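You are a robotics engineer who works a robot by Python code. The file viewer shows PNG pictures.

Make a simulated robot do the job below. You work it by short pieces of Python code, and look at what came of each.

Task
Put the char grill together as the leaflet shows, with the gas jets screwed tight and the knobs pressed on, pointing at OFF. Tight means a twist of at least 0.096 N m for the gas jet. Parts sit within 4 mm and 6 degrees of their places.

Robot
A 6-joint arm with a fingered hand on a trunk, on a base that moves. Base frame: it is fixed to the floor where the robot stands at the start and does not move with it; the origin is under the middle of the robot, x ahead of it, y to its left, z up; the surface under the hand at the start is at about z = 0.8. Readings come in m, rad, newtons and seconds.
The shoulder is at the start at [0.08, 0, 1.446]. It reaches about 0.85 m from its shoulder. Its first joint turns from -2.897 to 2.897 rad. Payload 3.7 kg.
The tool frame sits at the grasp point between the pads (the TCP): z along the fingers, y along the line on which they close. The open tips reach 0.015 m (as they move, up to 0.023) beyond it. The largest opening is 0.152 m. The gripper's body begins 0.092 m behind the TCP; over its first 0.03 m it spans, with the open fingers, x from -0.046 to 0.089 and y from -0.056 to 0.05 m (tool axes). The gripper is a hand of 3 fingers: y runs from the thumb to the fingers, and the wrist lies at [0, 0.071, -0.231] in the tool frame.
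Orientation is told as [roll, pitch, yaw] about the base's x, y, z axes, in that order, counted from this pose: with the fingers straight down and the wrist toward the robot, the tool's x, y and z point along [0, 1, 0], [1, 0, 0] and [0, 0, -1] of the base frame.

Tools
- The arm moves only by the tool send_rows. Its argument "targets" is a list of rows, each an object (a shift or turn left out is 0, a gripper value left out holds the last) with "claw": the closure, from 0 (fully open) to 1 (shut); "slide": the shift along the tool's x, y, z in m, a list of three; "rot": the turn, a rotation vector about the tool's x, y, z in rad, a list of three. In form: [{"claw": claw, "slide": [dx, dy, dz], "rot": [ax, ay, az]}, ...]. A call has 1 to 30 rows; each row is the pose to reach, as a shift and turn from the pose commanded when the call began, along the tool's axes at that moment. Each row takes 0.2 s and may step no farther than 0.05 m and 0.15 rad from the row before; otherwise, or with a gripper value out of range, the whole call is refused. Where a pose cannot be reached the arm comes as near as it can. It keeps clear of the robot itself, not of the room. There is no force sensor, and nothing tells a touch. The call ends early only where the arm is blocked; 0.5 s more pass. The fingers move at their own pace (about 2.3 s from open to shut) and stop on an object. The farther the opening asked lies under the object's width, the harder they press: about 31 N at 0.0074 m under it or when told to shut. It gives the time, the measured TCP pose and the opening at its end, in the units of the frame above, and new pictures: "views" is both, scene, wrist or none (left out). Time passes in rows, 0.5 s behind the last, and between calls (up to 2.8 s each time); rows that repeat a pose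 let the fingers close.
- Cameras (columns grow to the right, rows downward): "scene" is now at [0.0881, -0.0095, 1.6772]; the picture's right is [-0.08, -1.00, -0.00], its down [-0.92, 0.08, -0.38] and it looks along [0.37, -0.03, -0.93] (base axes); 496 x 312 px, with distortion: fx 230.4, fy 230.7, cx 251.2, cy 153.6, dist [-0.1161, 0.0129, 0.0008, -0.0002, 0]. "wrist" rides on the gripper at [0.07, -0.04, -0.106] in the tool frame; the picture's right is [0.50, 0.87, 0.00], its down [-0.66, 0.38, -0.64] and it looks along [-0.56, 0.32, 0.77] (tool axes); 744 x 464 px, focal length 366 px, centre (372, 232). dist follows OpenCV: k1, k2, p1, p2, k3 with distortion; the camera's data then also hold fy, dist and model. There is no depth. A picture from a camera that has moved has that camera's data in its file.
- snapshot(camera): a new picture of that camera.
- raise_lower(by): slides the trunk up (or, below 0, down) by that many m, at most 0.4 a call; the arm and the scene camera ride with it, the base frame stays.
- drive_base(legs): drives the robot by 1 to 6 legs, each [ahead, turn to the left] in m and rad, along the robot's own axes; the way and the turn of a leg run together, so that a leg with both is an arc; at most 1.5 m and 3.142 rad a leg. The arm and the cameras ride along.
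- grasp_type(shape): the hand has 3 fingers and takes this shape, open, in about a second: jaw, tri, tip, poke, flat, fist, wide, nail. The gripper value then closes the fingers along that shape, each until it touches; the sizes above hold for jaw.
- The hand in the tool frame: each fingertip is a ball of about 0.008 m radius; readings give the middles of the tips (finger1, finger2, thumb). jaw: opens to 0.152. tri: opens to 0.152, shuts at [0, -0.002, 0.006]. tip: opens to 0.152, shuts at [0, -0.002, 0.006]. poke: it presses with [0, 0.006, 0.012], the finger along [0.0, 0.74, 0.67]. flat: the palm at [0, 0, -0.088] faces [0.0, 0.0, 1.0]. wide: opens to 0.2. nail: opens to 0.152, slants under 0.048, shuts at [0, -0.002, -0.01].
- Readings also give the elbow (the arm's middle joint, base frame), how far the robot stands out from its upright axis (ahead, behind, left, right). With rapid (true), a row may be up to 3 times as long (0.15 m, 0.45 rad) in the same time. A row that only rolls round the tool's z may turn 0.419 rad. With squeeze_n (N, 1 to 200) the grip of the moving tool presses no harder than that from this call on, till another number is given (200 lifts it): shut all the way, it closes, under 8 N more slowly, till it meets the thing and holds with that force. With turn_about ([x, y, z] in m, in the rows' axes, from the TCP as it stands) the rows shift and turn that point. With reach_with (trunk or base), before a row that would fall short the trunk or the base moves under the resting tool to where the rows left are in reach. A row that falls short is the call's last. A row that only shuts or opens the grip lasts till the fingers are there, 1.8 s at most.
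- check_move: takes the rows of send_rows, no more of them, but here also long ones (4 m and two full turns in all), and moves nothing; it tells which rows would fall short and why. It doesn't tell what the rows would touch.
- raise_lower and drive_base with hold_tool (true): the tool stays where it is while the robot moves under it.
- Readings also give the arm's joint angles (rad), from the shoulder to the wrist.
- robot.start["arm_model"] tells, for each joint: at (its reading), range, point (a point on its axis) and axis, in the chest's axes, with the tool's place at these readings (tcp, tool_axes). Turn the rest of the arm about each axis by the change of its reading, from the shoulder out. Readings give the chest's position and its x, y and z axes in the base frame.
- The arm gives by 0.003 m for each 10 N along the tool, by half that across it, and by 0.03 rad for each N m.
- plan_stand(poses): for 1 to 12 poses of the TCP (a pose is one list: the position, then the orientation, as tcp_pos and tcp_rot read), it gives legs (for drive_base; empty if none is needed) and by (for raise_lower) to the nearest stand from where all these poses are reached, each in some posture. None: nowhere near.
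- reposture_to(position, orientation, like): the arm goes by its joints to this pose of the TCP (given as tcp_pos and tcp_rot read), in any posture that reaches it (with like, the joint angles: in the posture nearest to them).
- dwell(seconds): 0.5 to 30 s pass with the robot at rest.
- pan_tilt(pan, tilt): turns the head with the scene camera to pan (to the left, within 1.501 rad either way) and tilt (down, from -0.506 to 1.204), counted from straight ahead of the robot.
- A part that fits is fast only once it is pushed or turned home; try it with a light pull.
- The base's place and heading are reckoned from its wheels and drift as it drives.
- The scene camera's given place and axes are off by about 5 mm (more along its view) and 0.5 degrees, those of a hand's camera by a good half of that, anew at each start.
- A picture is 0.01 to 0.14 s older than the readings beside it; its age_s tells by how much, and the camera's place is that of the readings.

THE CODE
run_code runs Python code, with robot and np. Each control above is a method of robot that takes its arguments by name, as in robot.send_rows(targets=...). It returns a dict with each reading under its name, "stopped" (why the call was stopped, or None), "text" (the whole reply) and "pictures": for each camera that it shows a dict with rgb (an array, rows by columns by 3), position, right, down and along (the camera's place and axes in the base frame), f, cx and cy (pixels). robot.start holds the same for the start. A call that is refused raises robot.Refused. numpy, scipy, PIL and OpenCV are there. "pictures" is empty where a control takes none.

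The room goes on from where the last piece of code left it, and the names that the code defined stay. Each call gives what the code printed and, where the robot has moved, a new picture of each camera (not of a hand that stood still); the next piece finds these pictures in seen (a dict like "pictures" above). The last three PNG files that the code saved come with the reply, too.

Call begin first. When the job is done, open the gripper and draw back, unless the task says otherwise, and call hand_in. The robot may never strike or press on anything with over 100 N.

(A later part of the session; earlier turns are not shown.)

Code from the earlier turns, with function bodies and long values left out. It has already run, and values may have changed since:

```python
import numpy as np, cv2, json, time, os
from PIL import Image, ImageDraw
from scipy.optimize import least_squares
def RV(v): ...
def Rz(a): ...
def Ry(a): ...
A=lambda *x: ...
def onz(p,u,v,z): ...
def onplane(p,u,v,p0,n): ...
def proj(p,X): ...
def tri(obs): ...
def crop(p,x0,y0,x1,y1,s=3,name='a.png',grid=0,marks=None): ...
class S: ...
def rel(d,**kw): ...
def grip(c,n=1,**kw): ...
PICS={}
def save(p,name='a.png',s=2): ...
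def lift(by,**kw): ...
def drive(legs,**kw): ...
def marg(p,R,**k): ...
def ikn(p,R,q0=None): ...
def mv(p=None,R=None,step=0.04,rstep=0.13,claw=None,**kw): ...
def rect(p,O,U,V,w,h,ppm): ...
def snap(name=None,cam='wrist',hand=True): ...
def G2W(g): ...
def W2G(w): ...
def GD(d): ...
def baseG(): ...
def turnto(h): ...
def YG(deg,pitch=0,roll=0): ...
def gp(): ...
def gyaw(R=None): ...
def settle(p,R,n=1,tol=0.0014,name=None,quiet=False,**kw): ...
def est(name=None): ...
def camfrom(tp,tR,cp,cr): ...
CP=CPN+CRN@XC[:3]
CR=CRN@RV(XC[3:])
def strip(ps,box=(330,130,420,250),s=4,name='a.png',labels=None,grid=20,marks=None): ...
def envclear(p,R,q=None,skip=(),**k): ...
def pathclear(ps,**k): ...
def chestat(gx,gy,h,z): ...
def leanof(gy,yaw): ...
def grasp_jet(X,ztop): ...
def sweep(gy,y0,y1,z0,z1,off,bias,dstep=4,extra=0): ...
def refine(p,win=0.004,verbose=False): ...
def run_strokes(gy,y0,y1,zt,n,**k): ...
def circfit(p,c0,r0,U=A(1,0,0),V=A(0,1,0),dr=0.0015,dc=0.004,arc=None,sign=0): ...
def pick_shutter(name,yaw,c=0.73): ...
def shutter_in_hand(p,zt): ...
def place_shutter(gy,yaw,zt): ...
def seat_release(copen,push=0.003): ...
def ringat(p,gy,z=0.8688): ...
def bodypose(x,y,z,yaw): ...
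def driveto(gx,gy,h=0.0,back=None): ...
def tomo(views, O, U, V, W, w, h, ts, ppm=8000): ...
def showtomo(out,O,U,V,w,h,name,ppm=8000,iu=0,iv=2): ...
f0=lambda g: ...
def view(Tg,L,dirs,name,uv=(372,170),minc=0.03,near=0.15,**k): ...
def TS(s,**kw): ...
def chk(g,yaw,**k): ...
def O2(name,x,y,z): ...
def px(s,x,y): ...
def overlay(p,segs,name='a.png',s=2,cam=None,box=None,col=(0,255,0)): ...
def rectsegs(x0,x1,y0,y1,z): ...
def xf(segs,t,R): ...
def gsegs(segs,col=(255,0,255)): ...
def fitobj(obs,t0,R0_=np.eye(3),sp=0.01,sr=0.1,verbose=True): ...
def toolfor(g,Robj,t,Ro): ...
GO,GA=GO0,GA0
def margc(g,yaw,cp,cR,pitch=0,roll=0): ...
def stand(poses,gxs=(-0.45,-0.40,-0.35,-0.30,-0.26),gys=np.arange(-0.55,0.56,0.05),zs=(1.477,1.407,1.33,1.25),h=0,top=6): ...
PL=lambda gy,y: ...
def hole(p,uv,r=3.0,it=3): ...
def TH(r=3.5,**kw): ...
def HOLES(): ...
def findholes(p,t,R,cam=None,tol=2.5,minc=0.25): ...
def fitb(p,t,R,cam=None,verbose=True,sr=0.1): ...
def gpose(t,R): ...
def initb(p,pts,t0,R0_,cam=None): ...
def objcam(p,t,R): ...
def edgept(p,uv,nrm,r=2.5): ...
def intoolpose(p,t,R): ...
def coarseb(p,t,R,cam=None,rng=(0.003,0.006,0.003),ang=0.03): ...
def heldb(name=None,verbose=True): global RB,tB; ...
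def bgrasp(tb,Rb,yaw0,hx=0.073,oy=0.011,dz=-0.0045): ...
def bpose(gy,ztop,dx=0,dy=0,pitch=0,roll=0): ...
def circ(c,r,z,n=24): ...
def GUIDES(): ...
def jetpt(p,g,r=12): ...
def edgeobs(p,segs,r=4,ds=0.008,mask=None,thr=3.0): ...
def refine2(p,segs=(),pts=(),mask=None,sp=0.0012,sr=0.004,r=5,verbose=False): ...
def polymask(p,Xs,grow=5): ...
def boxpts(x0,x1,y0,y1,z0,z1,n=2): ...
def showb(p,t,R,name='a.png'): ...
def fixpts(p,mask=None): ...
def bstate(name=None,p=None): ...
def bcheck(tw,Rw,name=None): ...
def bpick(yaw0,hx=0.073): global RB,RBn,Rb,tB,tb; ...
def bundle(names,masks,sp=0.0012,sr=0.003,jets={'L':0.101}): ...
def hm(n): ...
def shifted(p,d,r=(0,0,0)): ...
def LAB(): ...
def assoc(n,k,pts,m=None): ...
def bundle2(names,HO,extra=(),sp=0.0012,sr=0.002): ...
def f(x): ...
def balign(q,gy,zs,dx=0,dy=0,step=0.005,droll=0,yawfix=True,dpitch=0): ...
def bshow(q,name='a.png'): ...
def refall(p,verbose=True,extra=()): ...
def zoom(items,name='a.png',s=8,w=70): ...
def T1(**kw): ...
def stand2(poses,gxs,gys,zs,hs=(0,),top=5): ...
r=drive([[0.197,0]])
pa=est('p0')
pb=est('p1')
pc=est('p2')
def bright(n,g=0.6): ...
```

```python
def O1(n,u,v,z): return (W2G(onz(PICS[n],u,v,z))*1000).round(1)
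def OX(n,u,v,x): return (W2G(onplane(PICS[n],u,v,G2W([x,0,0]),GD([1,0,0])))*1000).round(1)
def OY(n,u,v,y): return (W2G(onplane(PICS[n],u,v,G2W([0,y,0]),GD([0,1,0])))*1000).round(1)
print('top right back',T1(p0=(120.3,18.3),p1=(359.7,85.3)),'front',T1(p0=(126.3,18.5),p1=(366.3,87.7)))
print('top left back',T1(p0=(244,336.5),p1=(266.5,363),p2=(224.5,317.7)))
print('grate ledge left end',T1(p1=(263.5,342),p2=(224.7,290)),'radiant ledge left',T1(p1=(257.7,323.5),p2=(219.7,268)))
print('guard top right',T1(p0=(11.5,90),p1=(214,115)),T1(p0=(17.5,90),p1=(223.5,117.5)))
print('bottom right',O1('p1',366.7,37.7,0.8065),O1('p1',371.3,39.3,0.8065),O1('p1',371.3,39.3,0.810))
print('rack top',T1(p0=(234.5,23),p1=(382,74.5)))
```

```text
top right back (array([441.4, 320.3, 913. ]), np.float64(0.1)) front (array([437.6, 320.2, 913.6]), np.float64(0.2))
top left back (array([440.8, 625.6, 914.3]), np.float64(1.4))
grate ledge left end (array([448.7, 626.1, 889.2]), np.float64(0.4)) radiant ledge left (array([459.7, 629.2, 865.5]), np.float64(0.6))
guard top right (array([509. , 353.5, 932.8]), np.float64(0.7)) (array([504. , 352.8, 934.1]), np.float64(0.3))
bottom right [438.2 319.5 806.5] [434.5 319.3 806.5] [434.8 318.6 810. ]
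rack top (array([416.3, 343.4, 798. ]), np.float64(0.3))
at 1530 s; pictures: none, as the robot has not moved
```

```python
mv(G2W([0.37,0.33,0.985]),YG(150));pa=est('p3');save(pa,'a.png')
mv(G2W([0.33,0.33,0.95]),YG(125));pb=est('p4');save(pb,'b.png');print(envclear(S.p,S.R,S.q))
```

```text
(0.037, 'rack')
at 1533 s; pictures: scene, wrist, a.png, b.png
```

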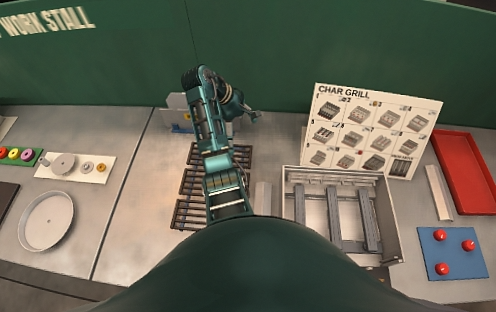

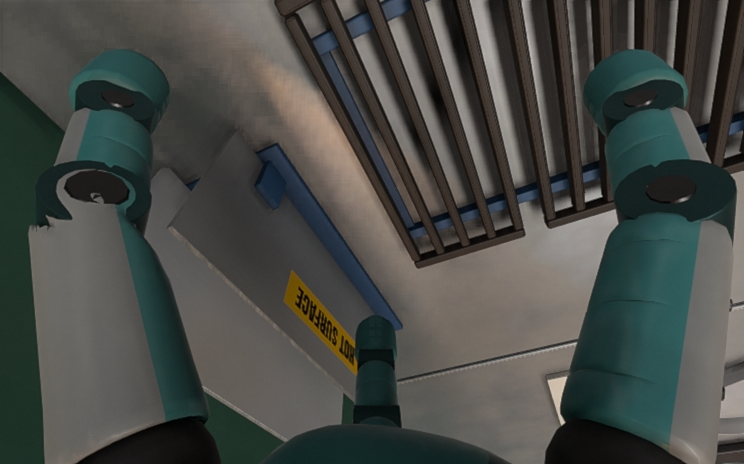

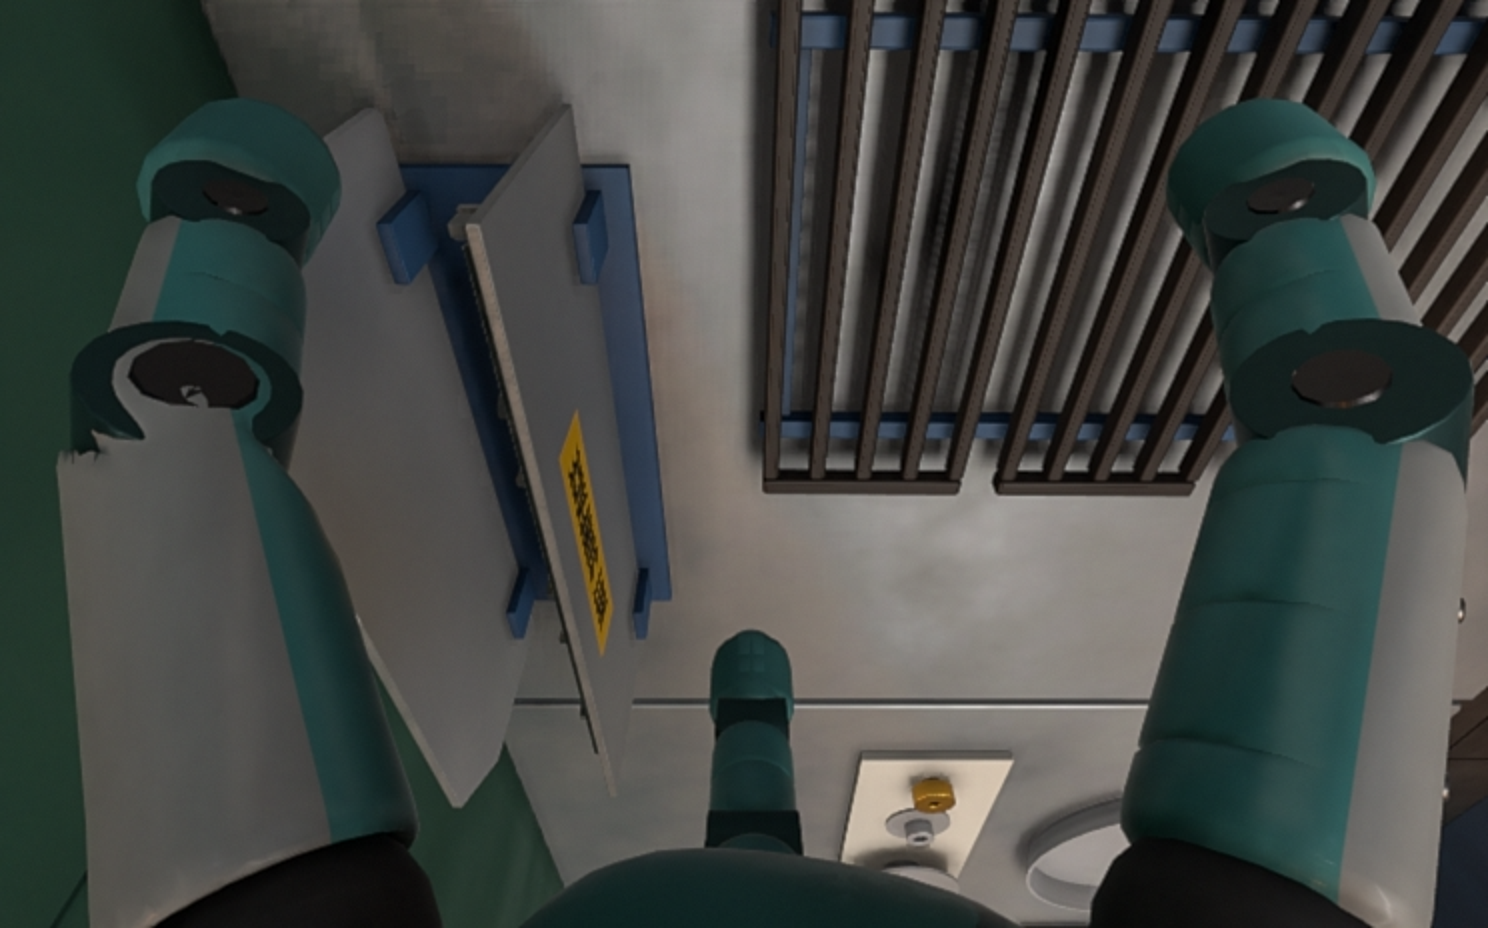

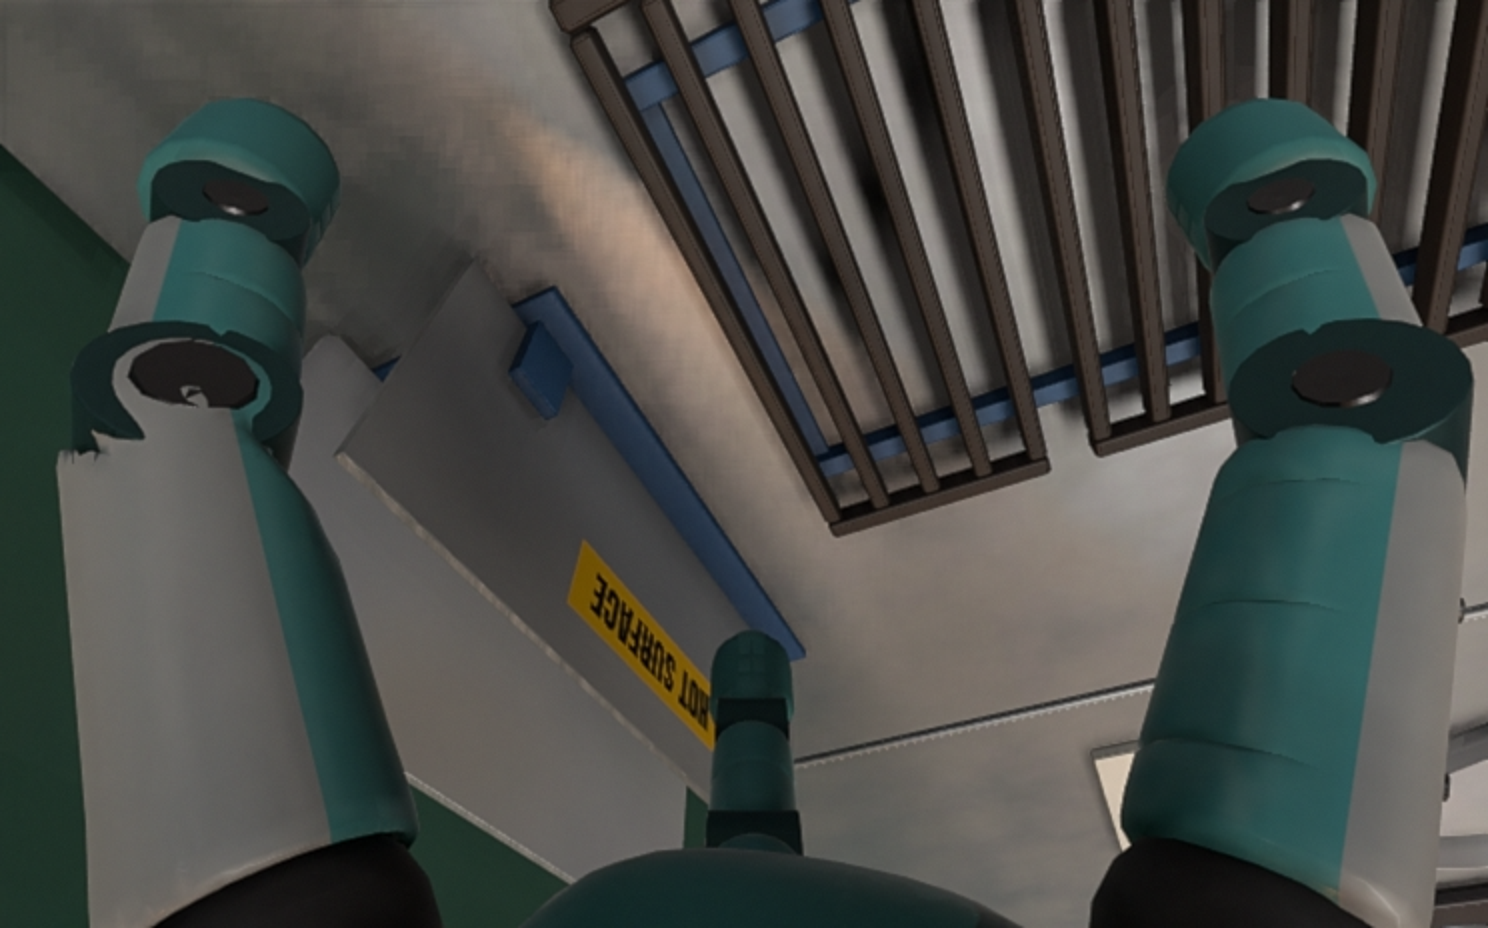

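```python
def ba(pts,sp=0.001,sr=0.0015,spx=0.6,s=2):
    names=sorted({n for o in pts.values() for n in o});K=list(pts);N=len(names)
    X0=np.array([tri([(PICS[n],*px(s,*u)) for n,u in pts[k].items()])[0] for k in K])
    def f(x):
        cams={n:camfrom(PICS[n]['tp']+x[6*i:6*i+3],RV(x[6*i+3:6*i+6])@PICS[n]['tR'],CP,CR) for i,n in enumerate(names)};X=X0+x[6*N:].reshape(-1,3);c=x[:6*N].reshape(N,6);f.X=X;f.c=c
        return np.r_[np.concatenate([(proj(cams[n],X[j])-px(s,*u))/spx for j,k in enumerate(K) for n,u in pts[k].items()]),(c[:,:3]/sp).ravel(),(c[:,3:]/sr).ravel()]
    r=least_squares(f,np.zeros(6*N+3*len(K)),x_scale=0.001,loss='soft_l1');f(r.x);print('rms',np.sqrt((r.fun**2).mean()).round(2))
    for i,n in enumerate(names):
        print(n,(Rz(-GA)@f.c[i,:3]*1000).round(1),np.degrees(Rz(-GA)@f.c[i,3:]).round(2));PICS[n+'r']=shifted(PICS[n],Rz(-GA)@f.c[i,:3],np.degrees(Rz(-GA)@f.c[i,3:]))
    out={k:W2G(X) for k,X in zip(K,f.X)}
    for k,v in out.items(): print(k,(v*1000).round(1))
    return out
PP=ba(dict(A=dict(p0=(253,37),p1=(733,176),p3=(479,225),p4=(344,454)),Ab=dict(p0=(241,37),p1=(720,171),p3=(466,225),p4=(336,457)),
B=dict(p1=(743,79),p3=(571,105),p4=(477,260)),C=dict(p0=(469,46),p1=(764,149),p3=(629,166),p4=(555,287)),
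D=dict(p0=(567,501),p1=(616,554),p2=(575,450),p3=(671,599),p4=(806,656)),E=dict(p0=(491,673),p1=(536,727),p2=(455,638),p3=(613,797)),
Ltr=dict(p0=(388,305),p3=(559,459),p4=(567,602)),Lbr=dict(p0=(417,270),p3=(577,410),p4=(584,539)),Ltl=dict(p0=(467,526),p3=(602,657)),Lbl=dict(p0=(485,488),p3=(613,612)),
G1=dict(p0=(631,381),p1=(758,475),p2=(772,366),p3=(764,491),p4=(833,535)),G2=dict(p0=(816,383),p1=(918,520),p2=(943,449),p3=(958,493),p4=(1049,471)),
Gu=dict(p0=(35,180),p1=(447,235)),Gul=dict(p1=(394,709),p3=(458,807)),gl=dict(p1=(527,684),p2=(449,580),p3=(595,751))))
```

```text
rms 0.46
p0 [0.2 0.4 0.3] [-0.01 -0.03  0.08]
p1 [-0.3  0.7  0.3] [0.05 0.   0.01]
p2 [ 0.4 -0.6 -0.5] [-0.02  0.01 -0.02]
p3 [ 0.1 -0.4 -0.2] [ 0.01  0.02 -0.07]
p4 [-0.4  0.   0.1] [-0.02 -0.01  0.02]
A [437.5 320.5 915.1]
Ab [441.1 320.7 914.3]
B [434.3 320.8 804.4]
C [416.4 343.7 799.8]
D [415.7 603.3 802.8]
E [438.8 624.5 915.4]
Ltr [436.6 413.5 894.9]
Lbr [435.2 413.1 865.8]
Ltl [436.4 533.8 893.3]
Lbl [433.9 531.1 869.2]
G1 [361.1 497.8 819.5]
G2 [262.8 498.  820.4]
Gu [503.7 353.1 935.2]
Gul [504.8 592.6 935.2]
gl [449.6 616.1 895.5]
at 1533 s; pictures: none, as the robot has not moved
```

```python
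mv(G2W([0.38,0.42,0.99]),YG(160));grip(0.78)
R=YG(180,-8);P=G2W([0.4392,0.4723,0.9065])-R@A(0,-0.0045,0.005);print(W2G(P),marg(P,R))
mv(P+A(0,0,0.05),R)
p=settle(P+A(0,0,0.025),R,name='p5')
# panel model: origin mid top edge (mid thickness), axes like G
def PANEL(w=0.151,h=0.110,t=0.0018):
    o=[([-t,-w,0],[-t,w,0]),([t,-w,0],[t,w,0]),([t,w,0],[t,w,-h]),([t,w,-h],[t,-w,-h]),([t,-w,0],[t,-w,-h])]
    o+=[([t+.009,-.143,-.018],[t+.009,.143,-.018]),([t,.143,-.018],[t+.009,.143,-.018])]
    o+=[([t+.0195,-.142,-.046],[t+.0195,.142,-.046]),([t,.142,-.046],[t+.0195,.142,-.046])]
    return o
tp_,Rp_=G2W([0.4393,0.4723,0.915]),Rz(GA)@Ry(np.radians(1.7))
bright('p5');overlay(PICS['p5b'],xf(PANEL(),tp_,Rp_),'a.png');bright('p1r');overlay(PICS['p1rb'],xf(PANEL(),tp_,Rp_),'b.png',s=4,box=(230,20,420,380))
```

```text
[0.434  0.4723 0.9108] 0.39889548593198754
settle 1 err mm [-0.5 -1.1 -0.4] rot [0.009 0.003 0.003]
at 1540 s; pictures: scene, wrist, a.png, b.png
```

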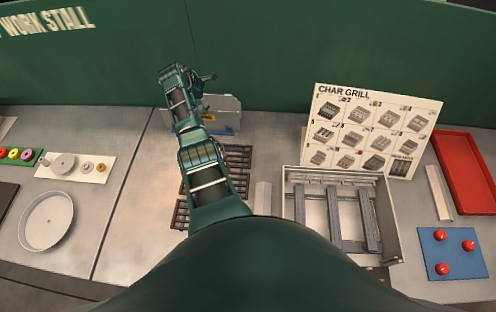

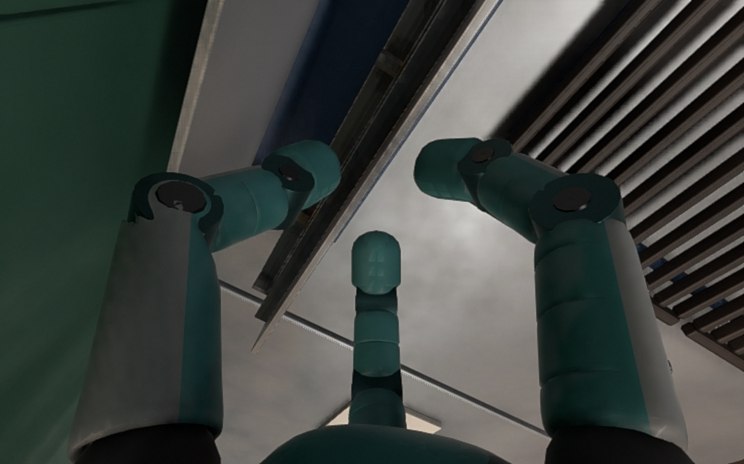

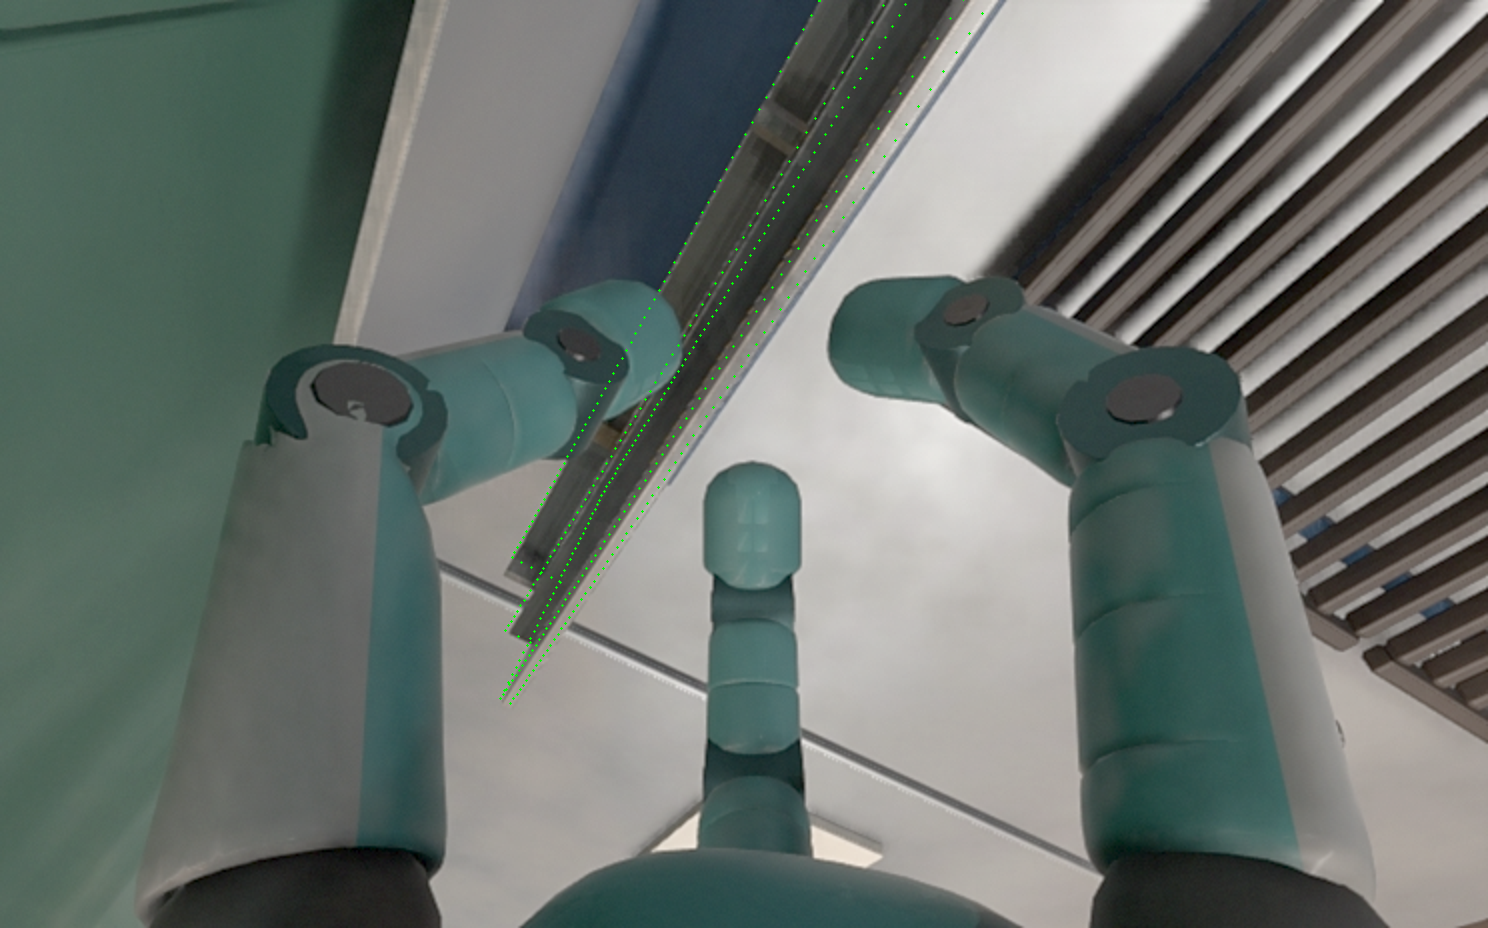

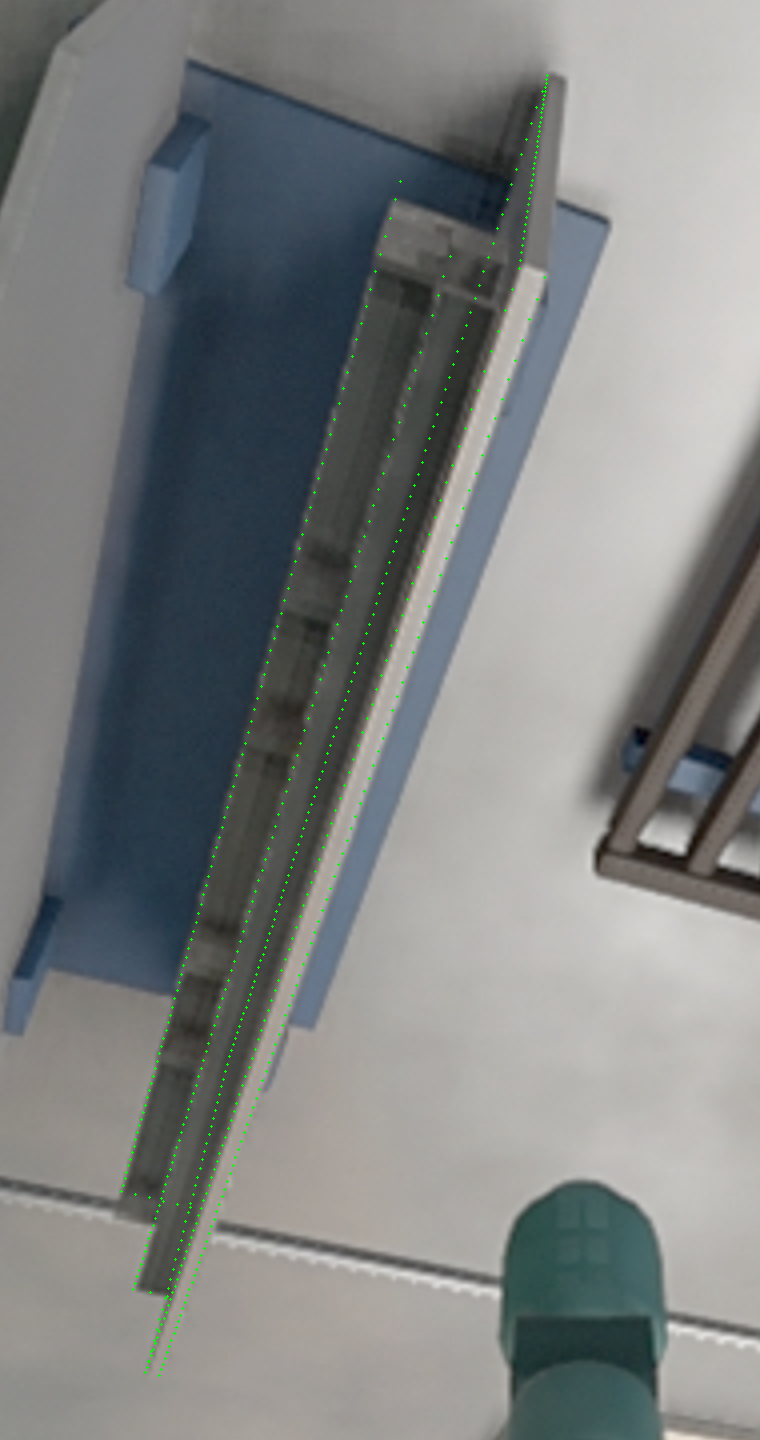

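```python
p=settle(P,R,step=0.008,name='p6');bright('p6');overlay(PICS['p6b'],xf(PANEL(),tp_,Rp_),'a.png')
grip(1.0,3,squeeze_n=200);robot.dwell(seconds=1.5);grip(1.0,1);print(S.w,S.tips*1000)
p=est('p7');bright('p7');overlay(PICS['p7b'],xf(PANEL(),tp_,Rp_),'b.png')
```

```text
settle 0 err mm [-0.5 -0.9 -0.2] rot [0.009 0.003 0.003]
0.0008 [[  5.2   3.6   5.4]
 [ -6.2   2.1   5.8]
 [ -0.3 -12.4   7.3]]
at 1545 s; pictures: scene, wrist, a.png, b.png
```

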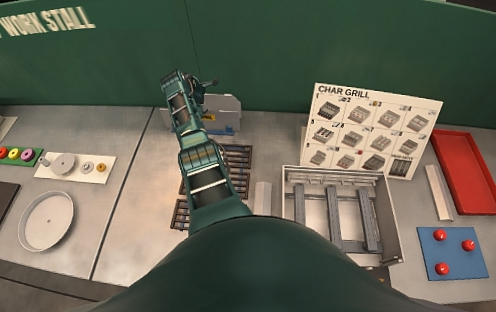

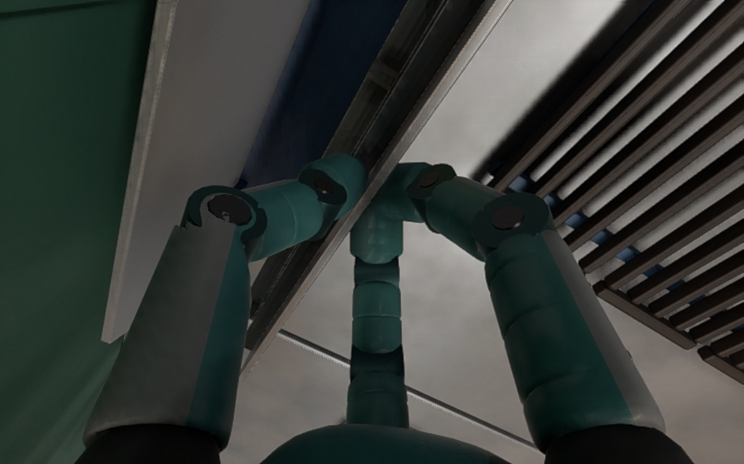

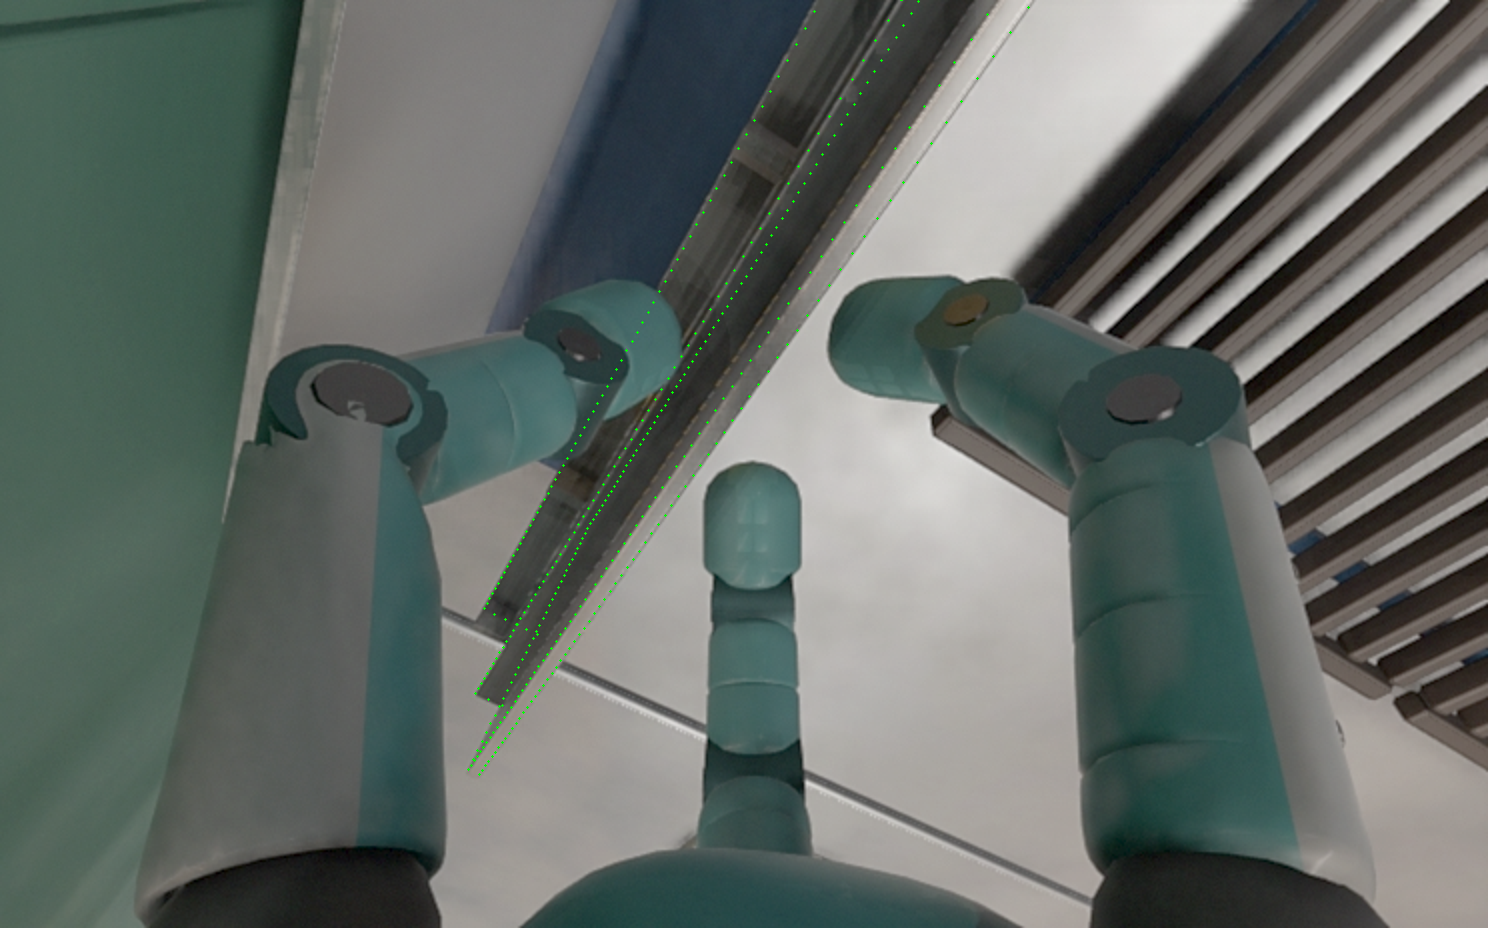

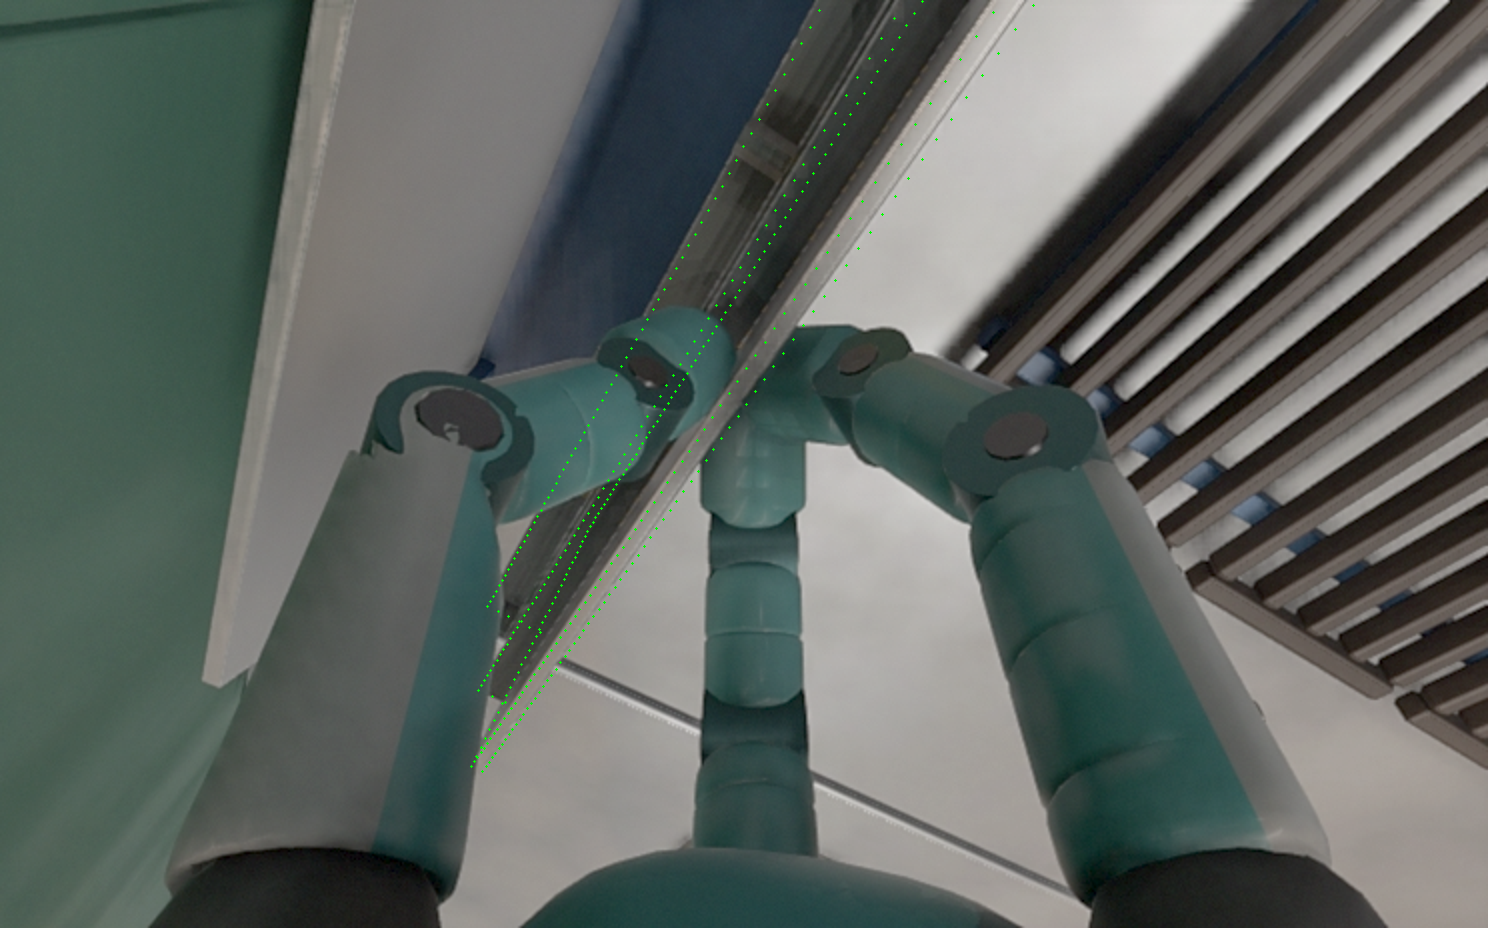

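```python
rel([-0.001,0,0.012],step=0.004);p=est('p8');print(S.w,S.tips*1000)
rel([-0.001,0,0.045],step=0.008);p=est('p9');print(S.w,S.tips*1000,gp())
for n in ('p8','p9'): bright(n)
strip([PICS['p7b'],PICS['p8b'],PICS['p9b']],box=(220,0,530,400),s=2,name='a.png',grid=50)
ps=snap('s2','scene');crop(ps,140,40,280,150,8,'b.png')
```

```text
0.0009 [[  5.2   3.6   5.4]
 [ -6.2   2.1   5.8]
 [ -0.9 -11.1   6.9]]
0.0015 [[ 5.2  3.6  5.4]
 [-6.2  2.1  5.8]
 [ 0.4 -5.7  4.4]] [432.  471.5 967.1]
at 1548 s; pictures: scene, wrist, a.png, b.png
```

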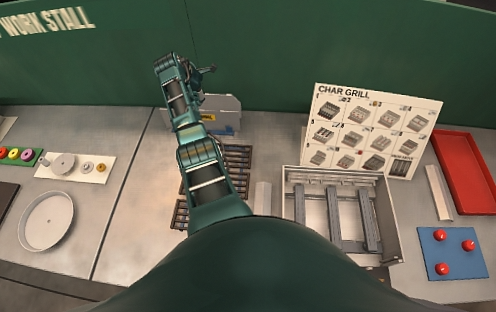

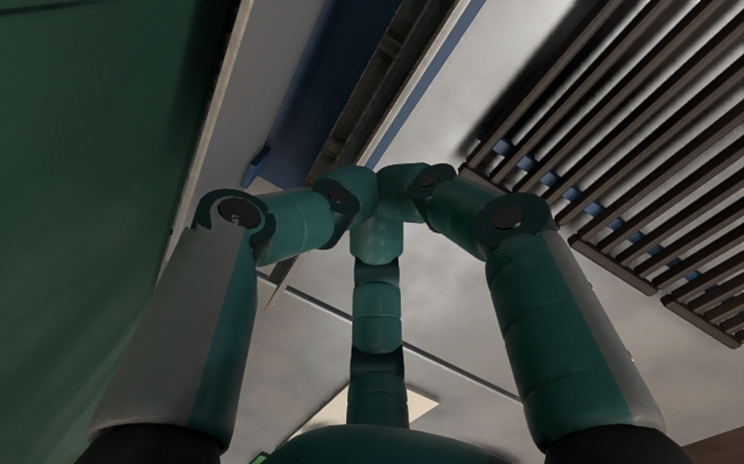

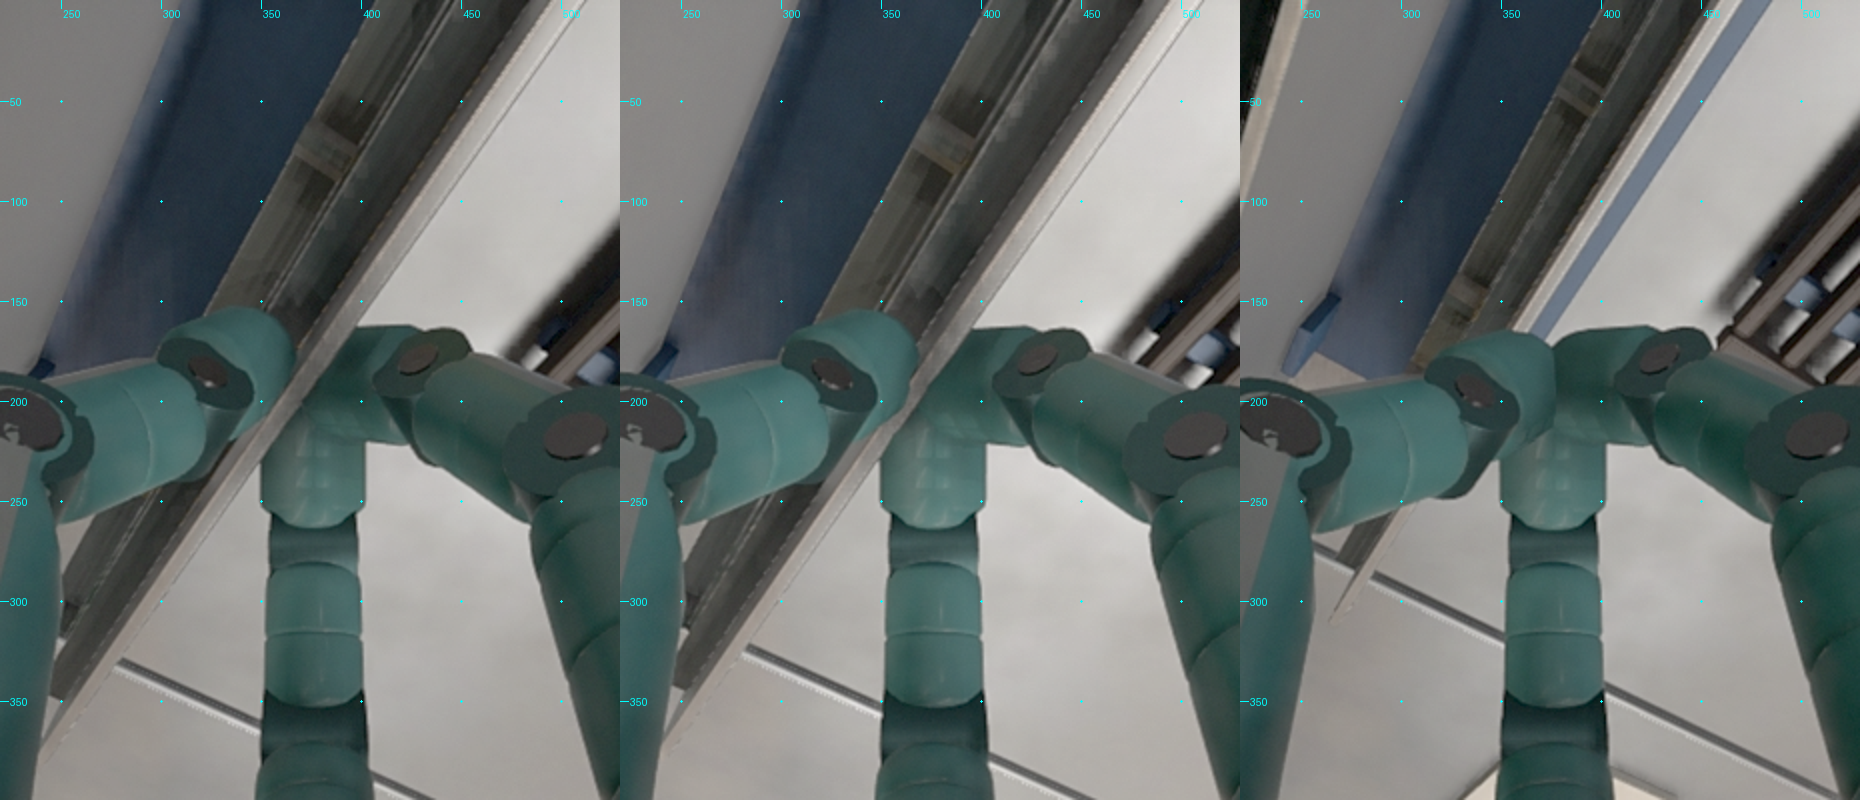

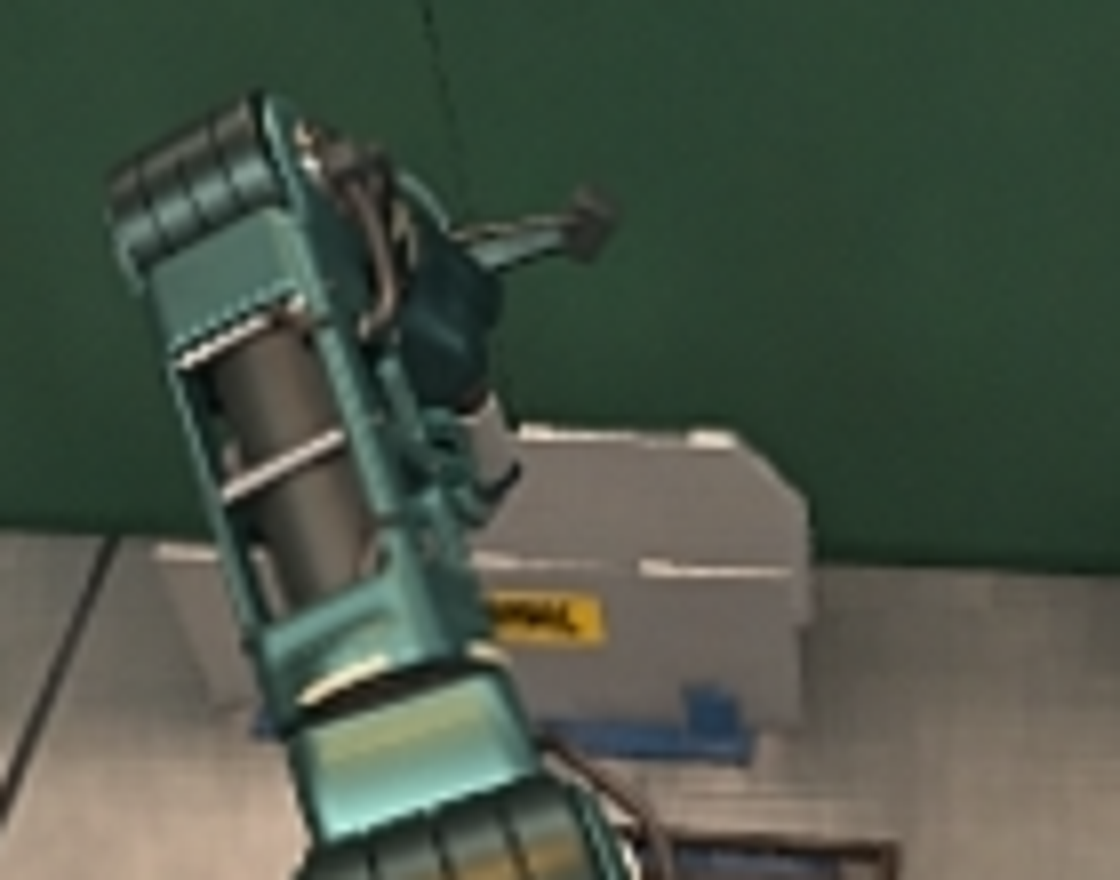

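```python
grip(0.6);p=est('p10');bright('p10');overlay(PICS['p10b'],xf(PANEL(),tp_,Rp_),'a.png')
mv(G2W([0.44,0.27,1.0]),YG(170,-10),step=0.03);print(envclear(S.p,S.R,S.q))
R=YG(165,-5);P=G2W([0.45,0.25,0.90]);print(marg(P,R),envclear(P,R,ikn(P,R)))
p=est('p11');bright('p11');save(PICS['p11b'],'b.png')
```

```text
(0.034, 'rack')
0.2337396507602496 (0.004, 'rack')
at 1551 s; pictures: scene, wrist, a.png, b.png
```

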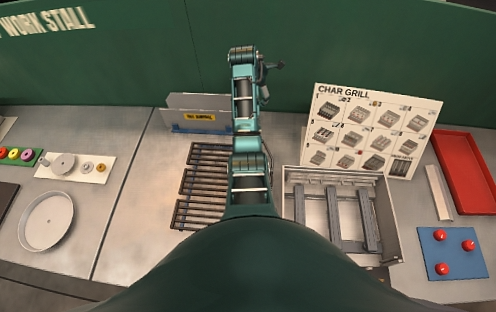

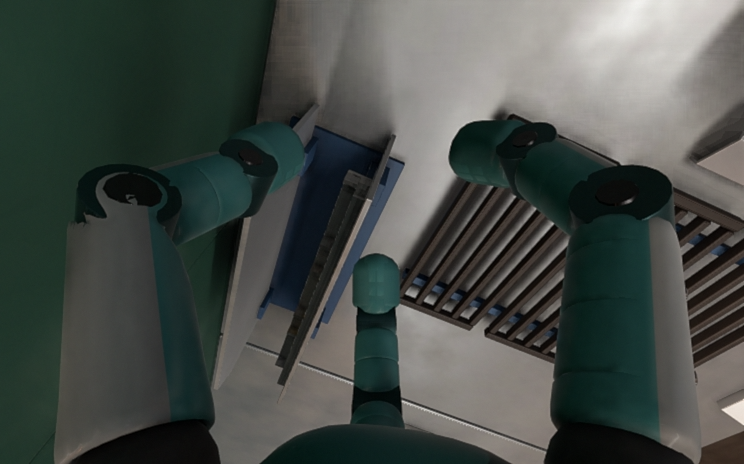

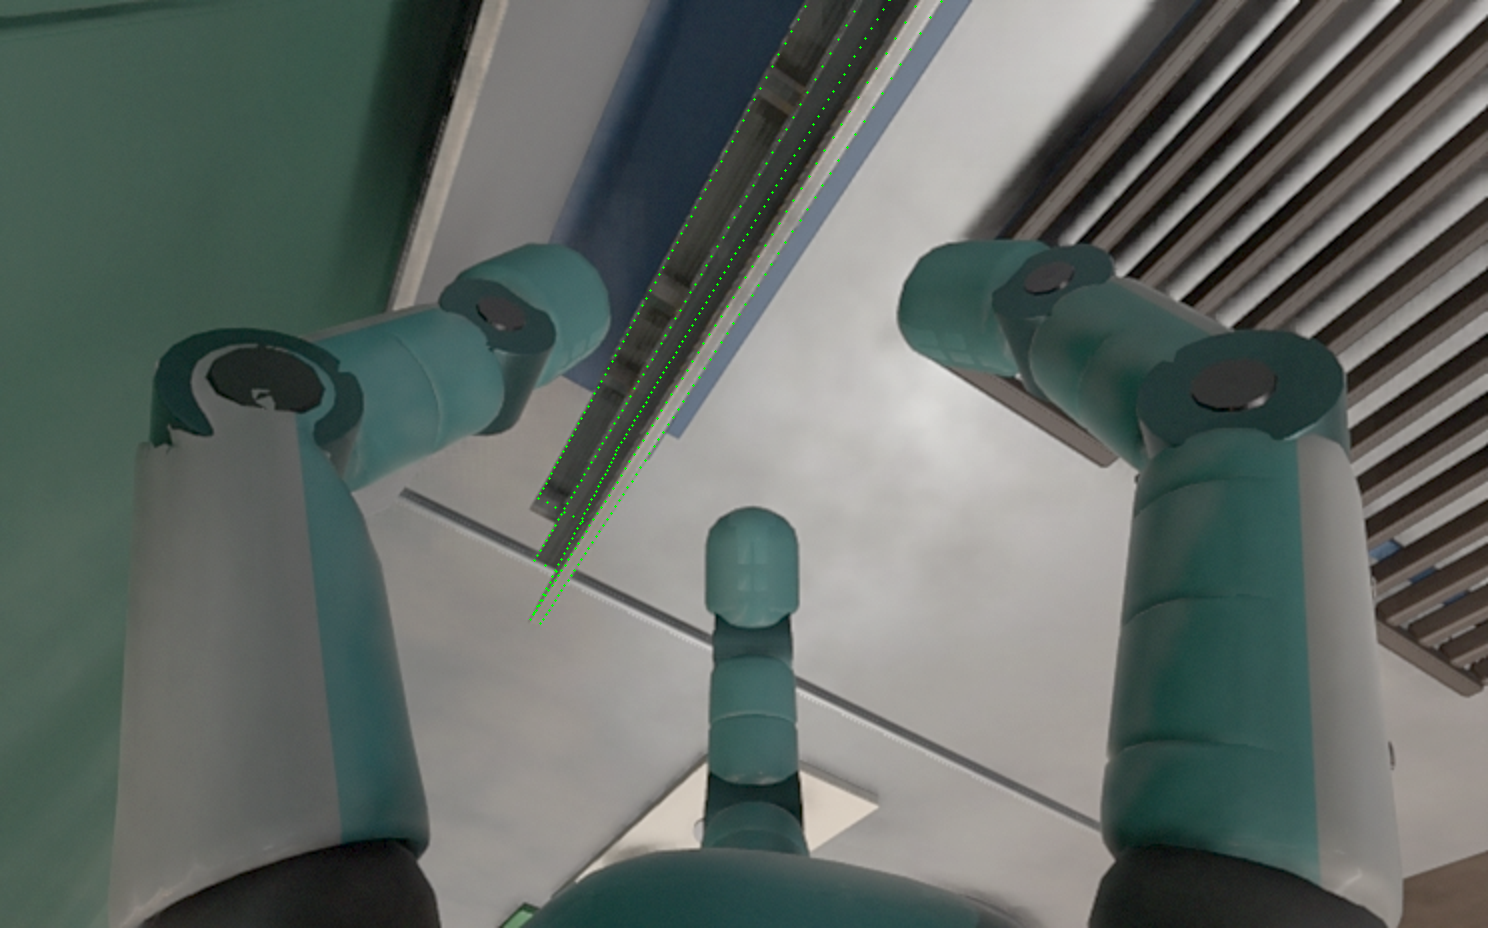

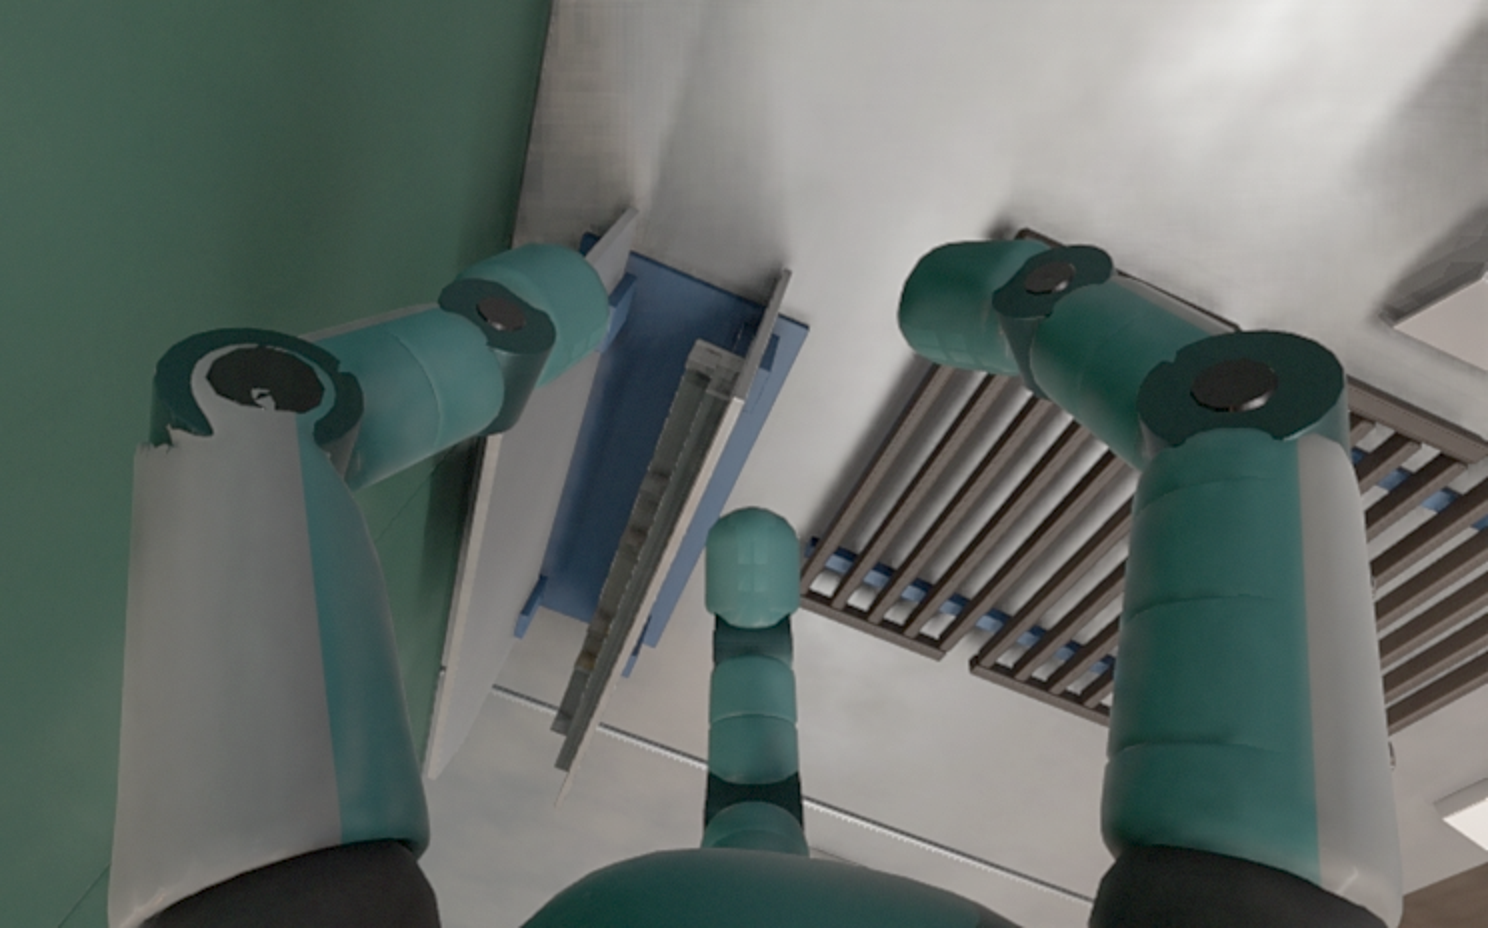

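```python
for g in ([0.43,0.235,0.88],[0.42,0.24,0.88],[0.43,0.245,0.89]):
    R=YG(168,-5);P=G2W(g);print(g,marg(P,R),envclear(P,R,ikn(P,R)) if ikn(P,R) is not None else None)
mv(G2W([0.43,0.235,0.98]),YG(168,-5));grip(0.45)
mv(G2W([0.43,0.235,0.885]),YG(168,-5),step=0.025)
p=est('p12');bright('p12');save(PICS['p12b'],'b.png')
im=rect(PICS['p12b'],G2W([0.475,0.3335,0.925]),GD([-1,0,0]),GD([0,0,-1]),0.05,0.075,12000)
I=Image.fromarray(im);d=ImageDraw.Draw(I)
for x in range(430,476,5):
    d.text(((475-x)*12-8,2),str(x),fill=(255,255,0))
    for z in range(855,925,5): d.ellipse([(475-x)*12-1,(925-z)*12-1,(475-x)*12+1,(925-z)*12+1],fill=(0,255,255));d.text((2,(925-z)*12-5),str(z),fill=(255,255,0))
I.save('a.png')
```

```text
[0.43, 0.235, 0.88] 0.13930488618722192 (0.02, 'rack')
[0.42, 0.24, 0.88] 0.14447750833123063 (0.018, 'rack')
[0.43, 0.245, 0.89] 0.15344784715363202 (0.01, 'rack')
at 1554 s; pictures: scene, wrist, b.png, a.png
```

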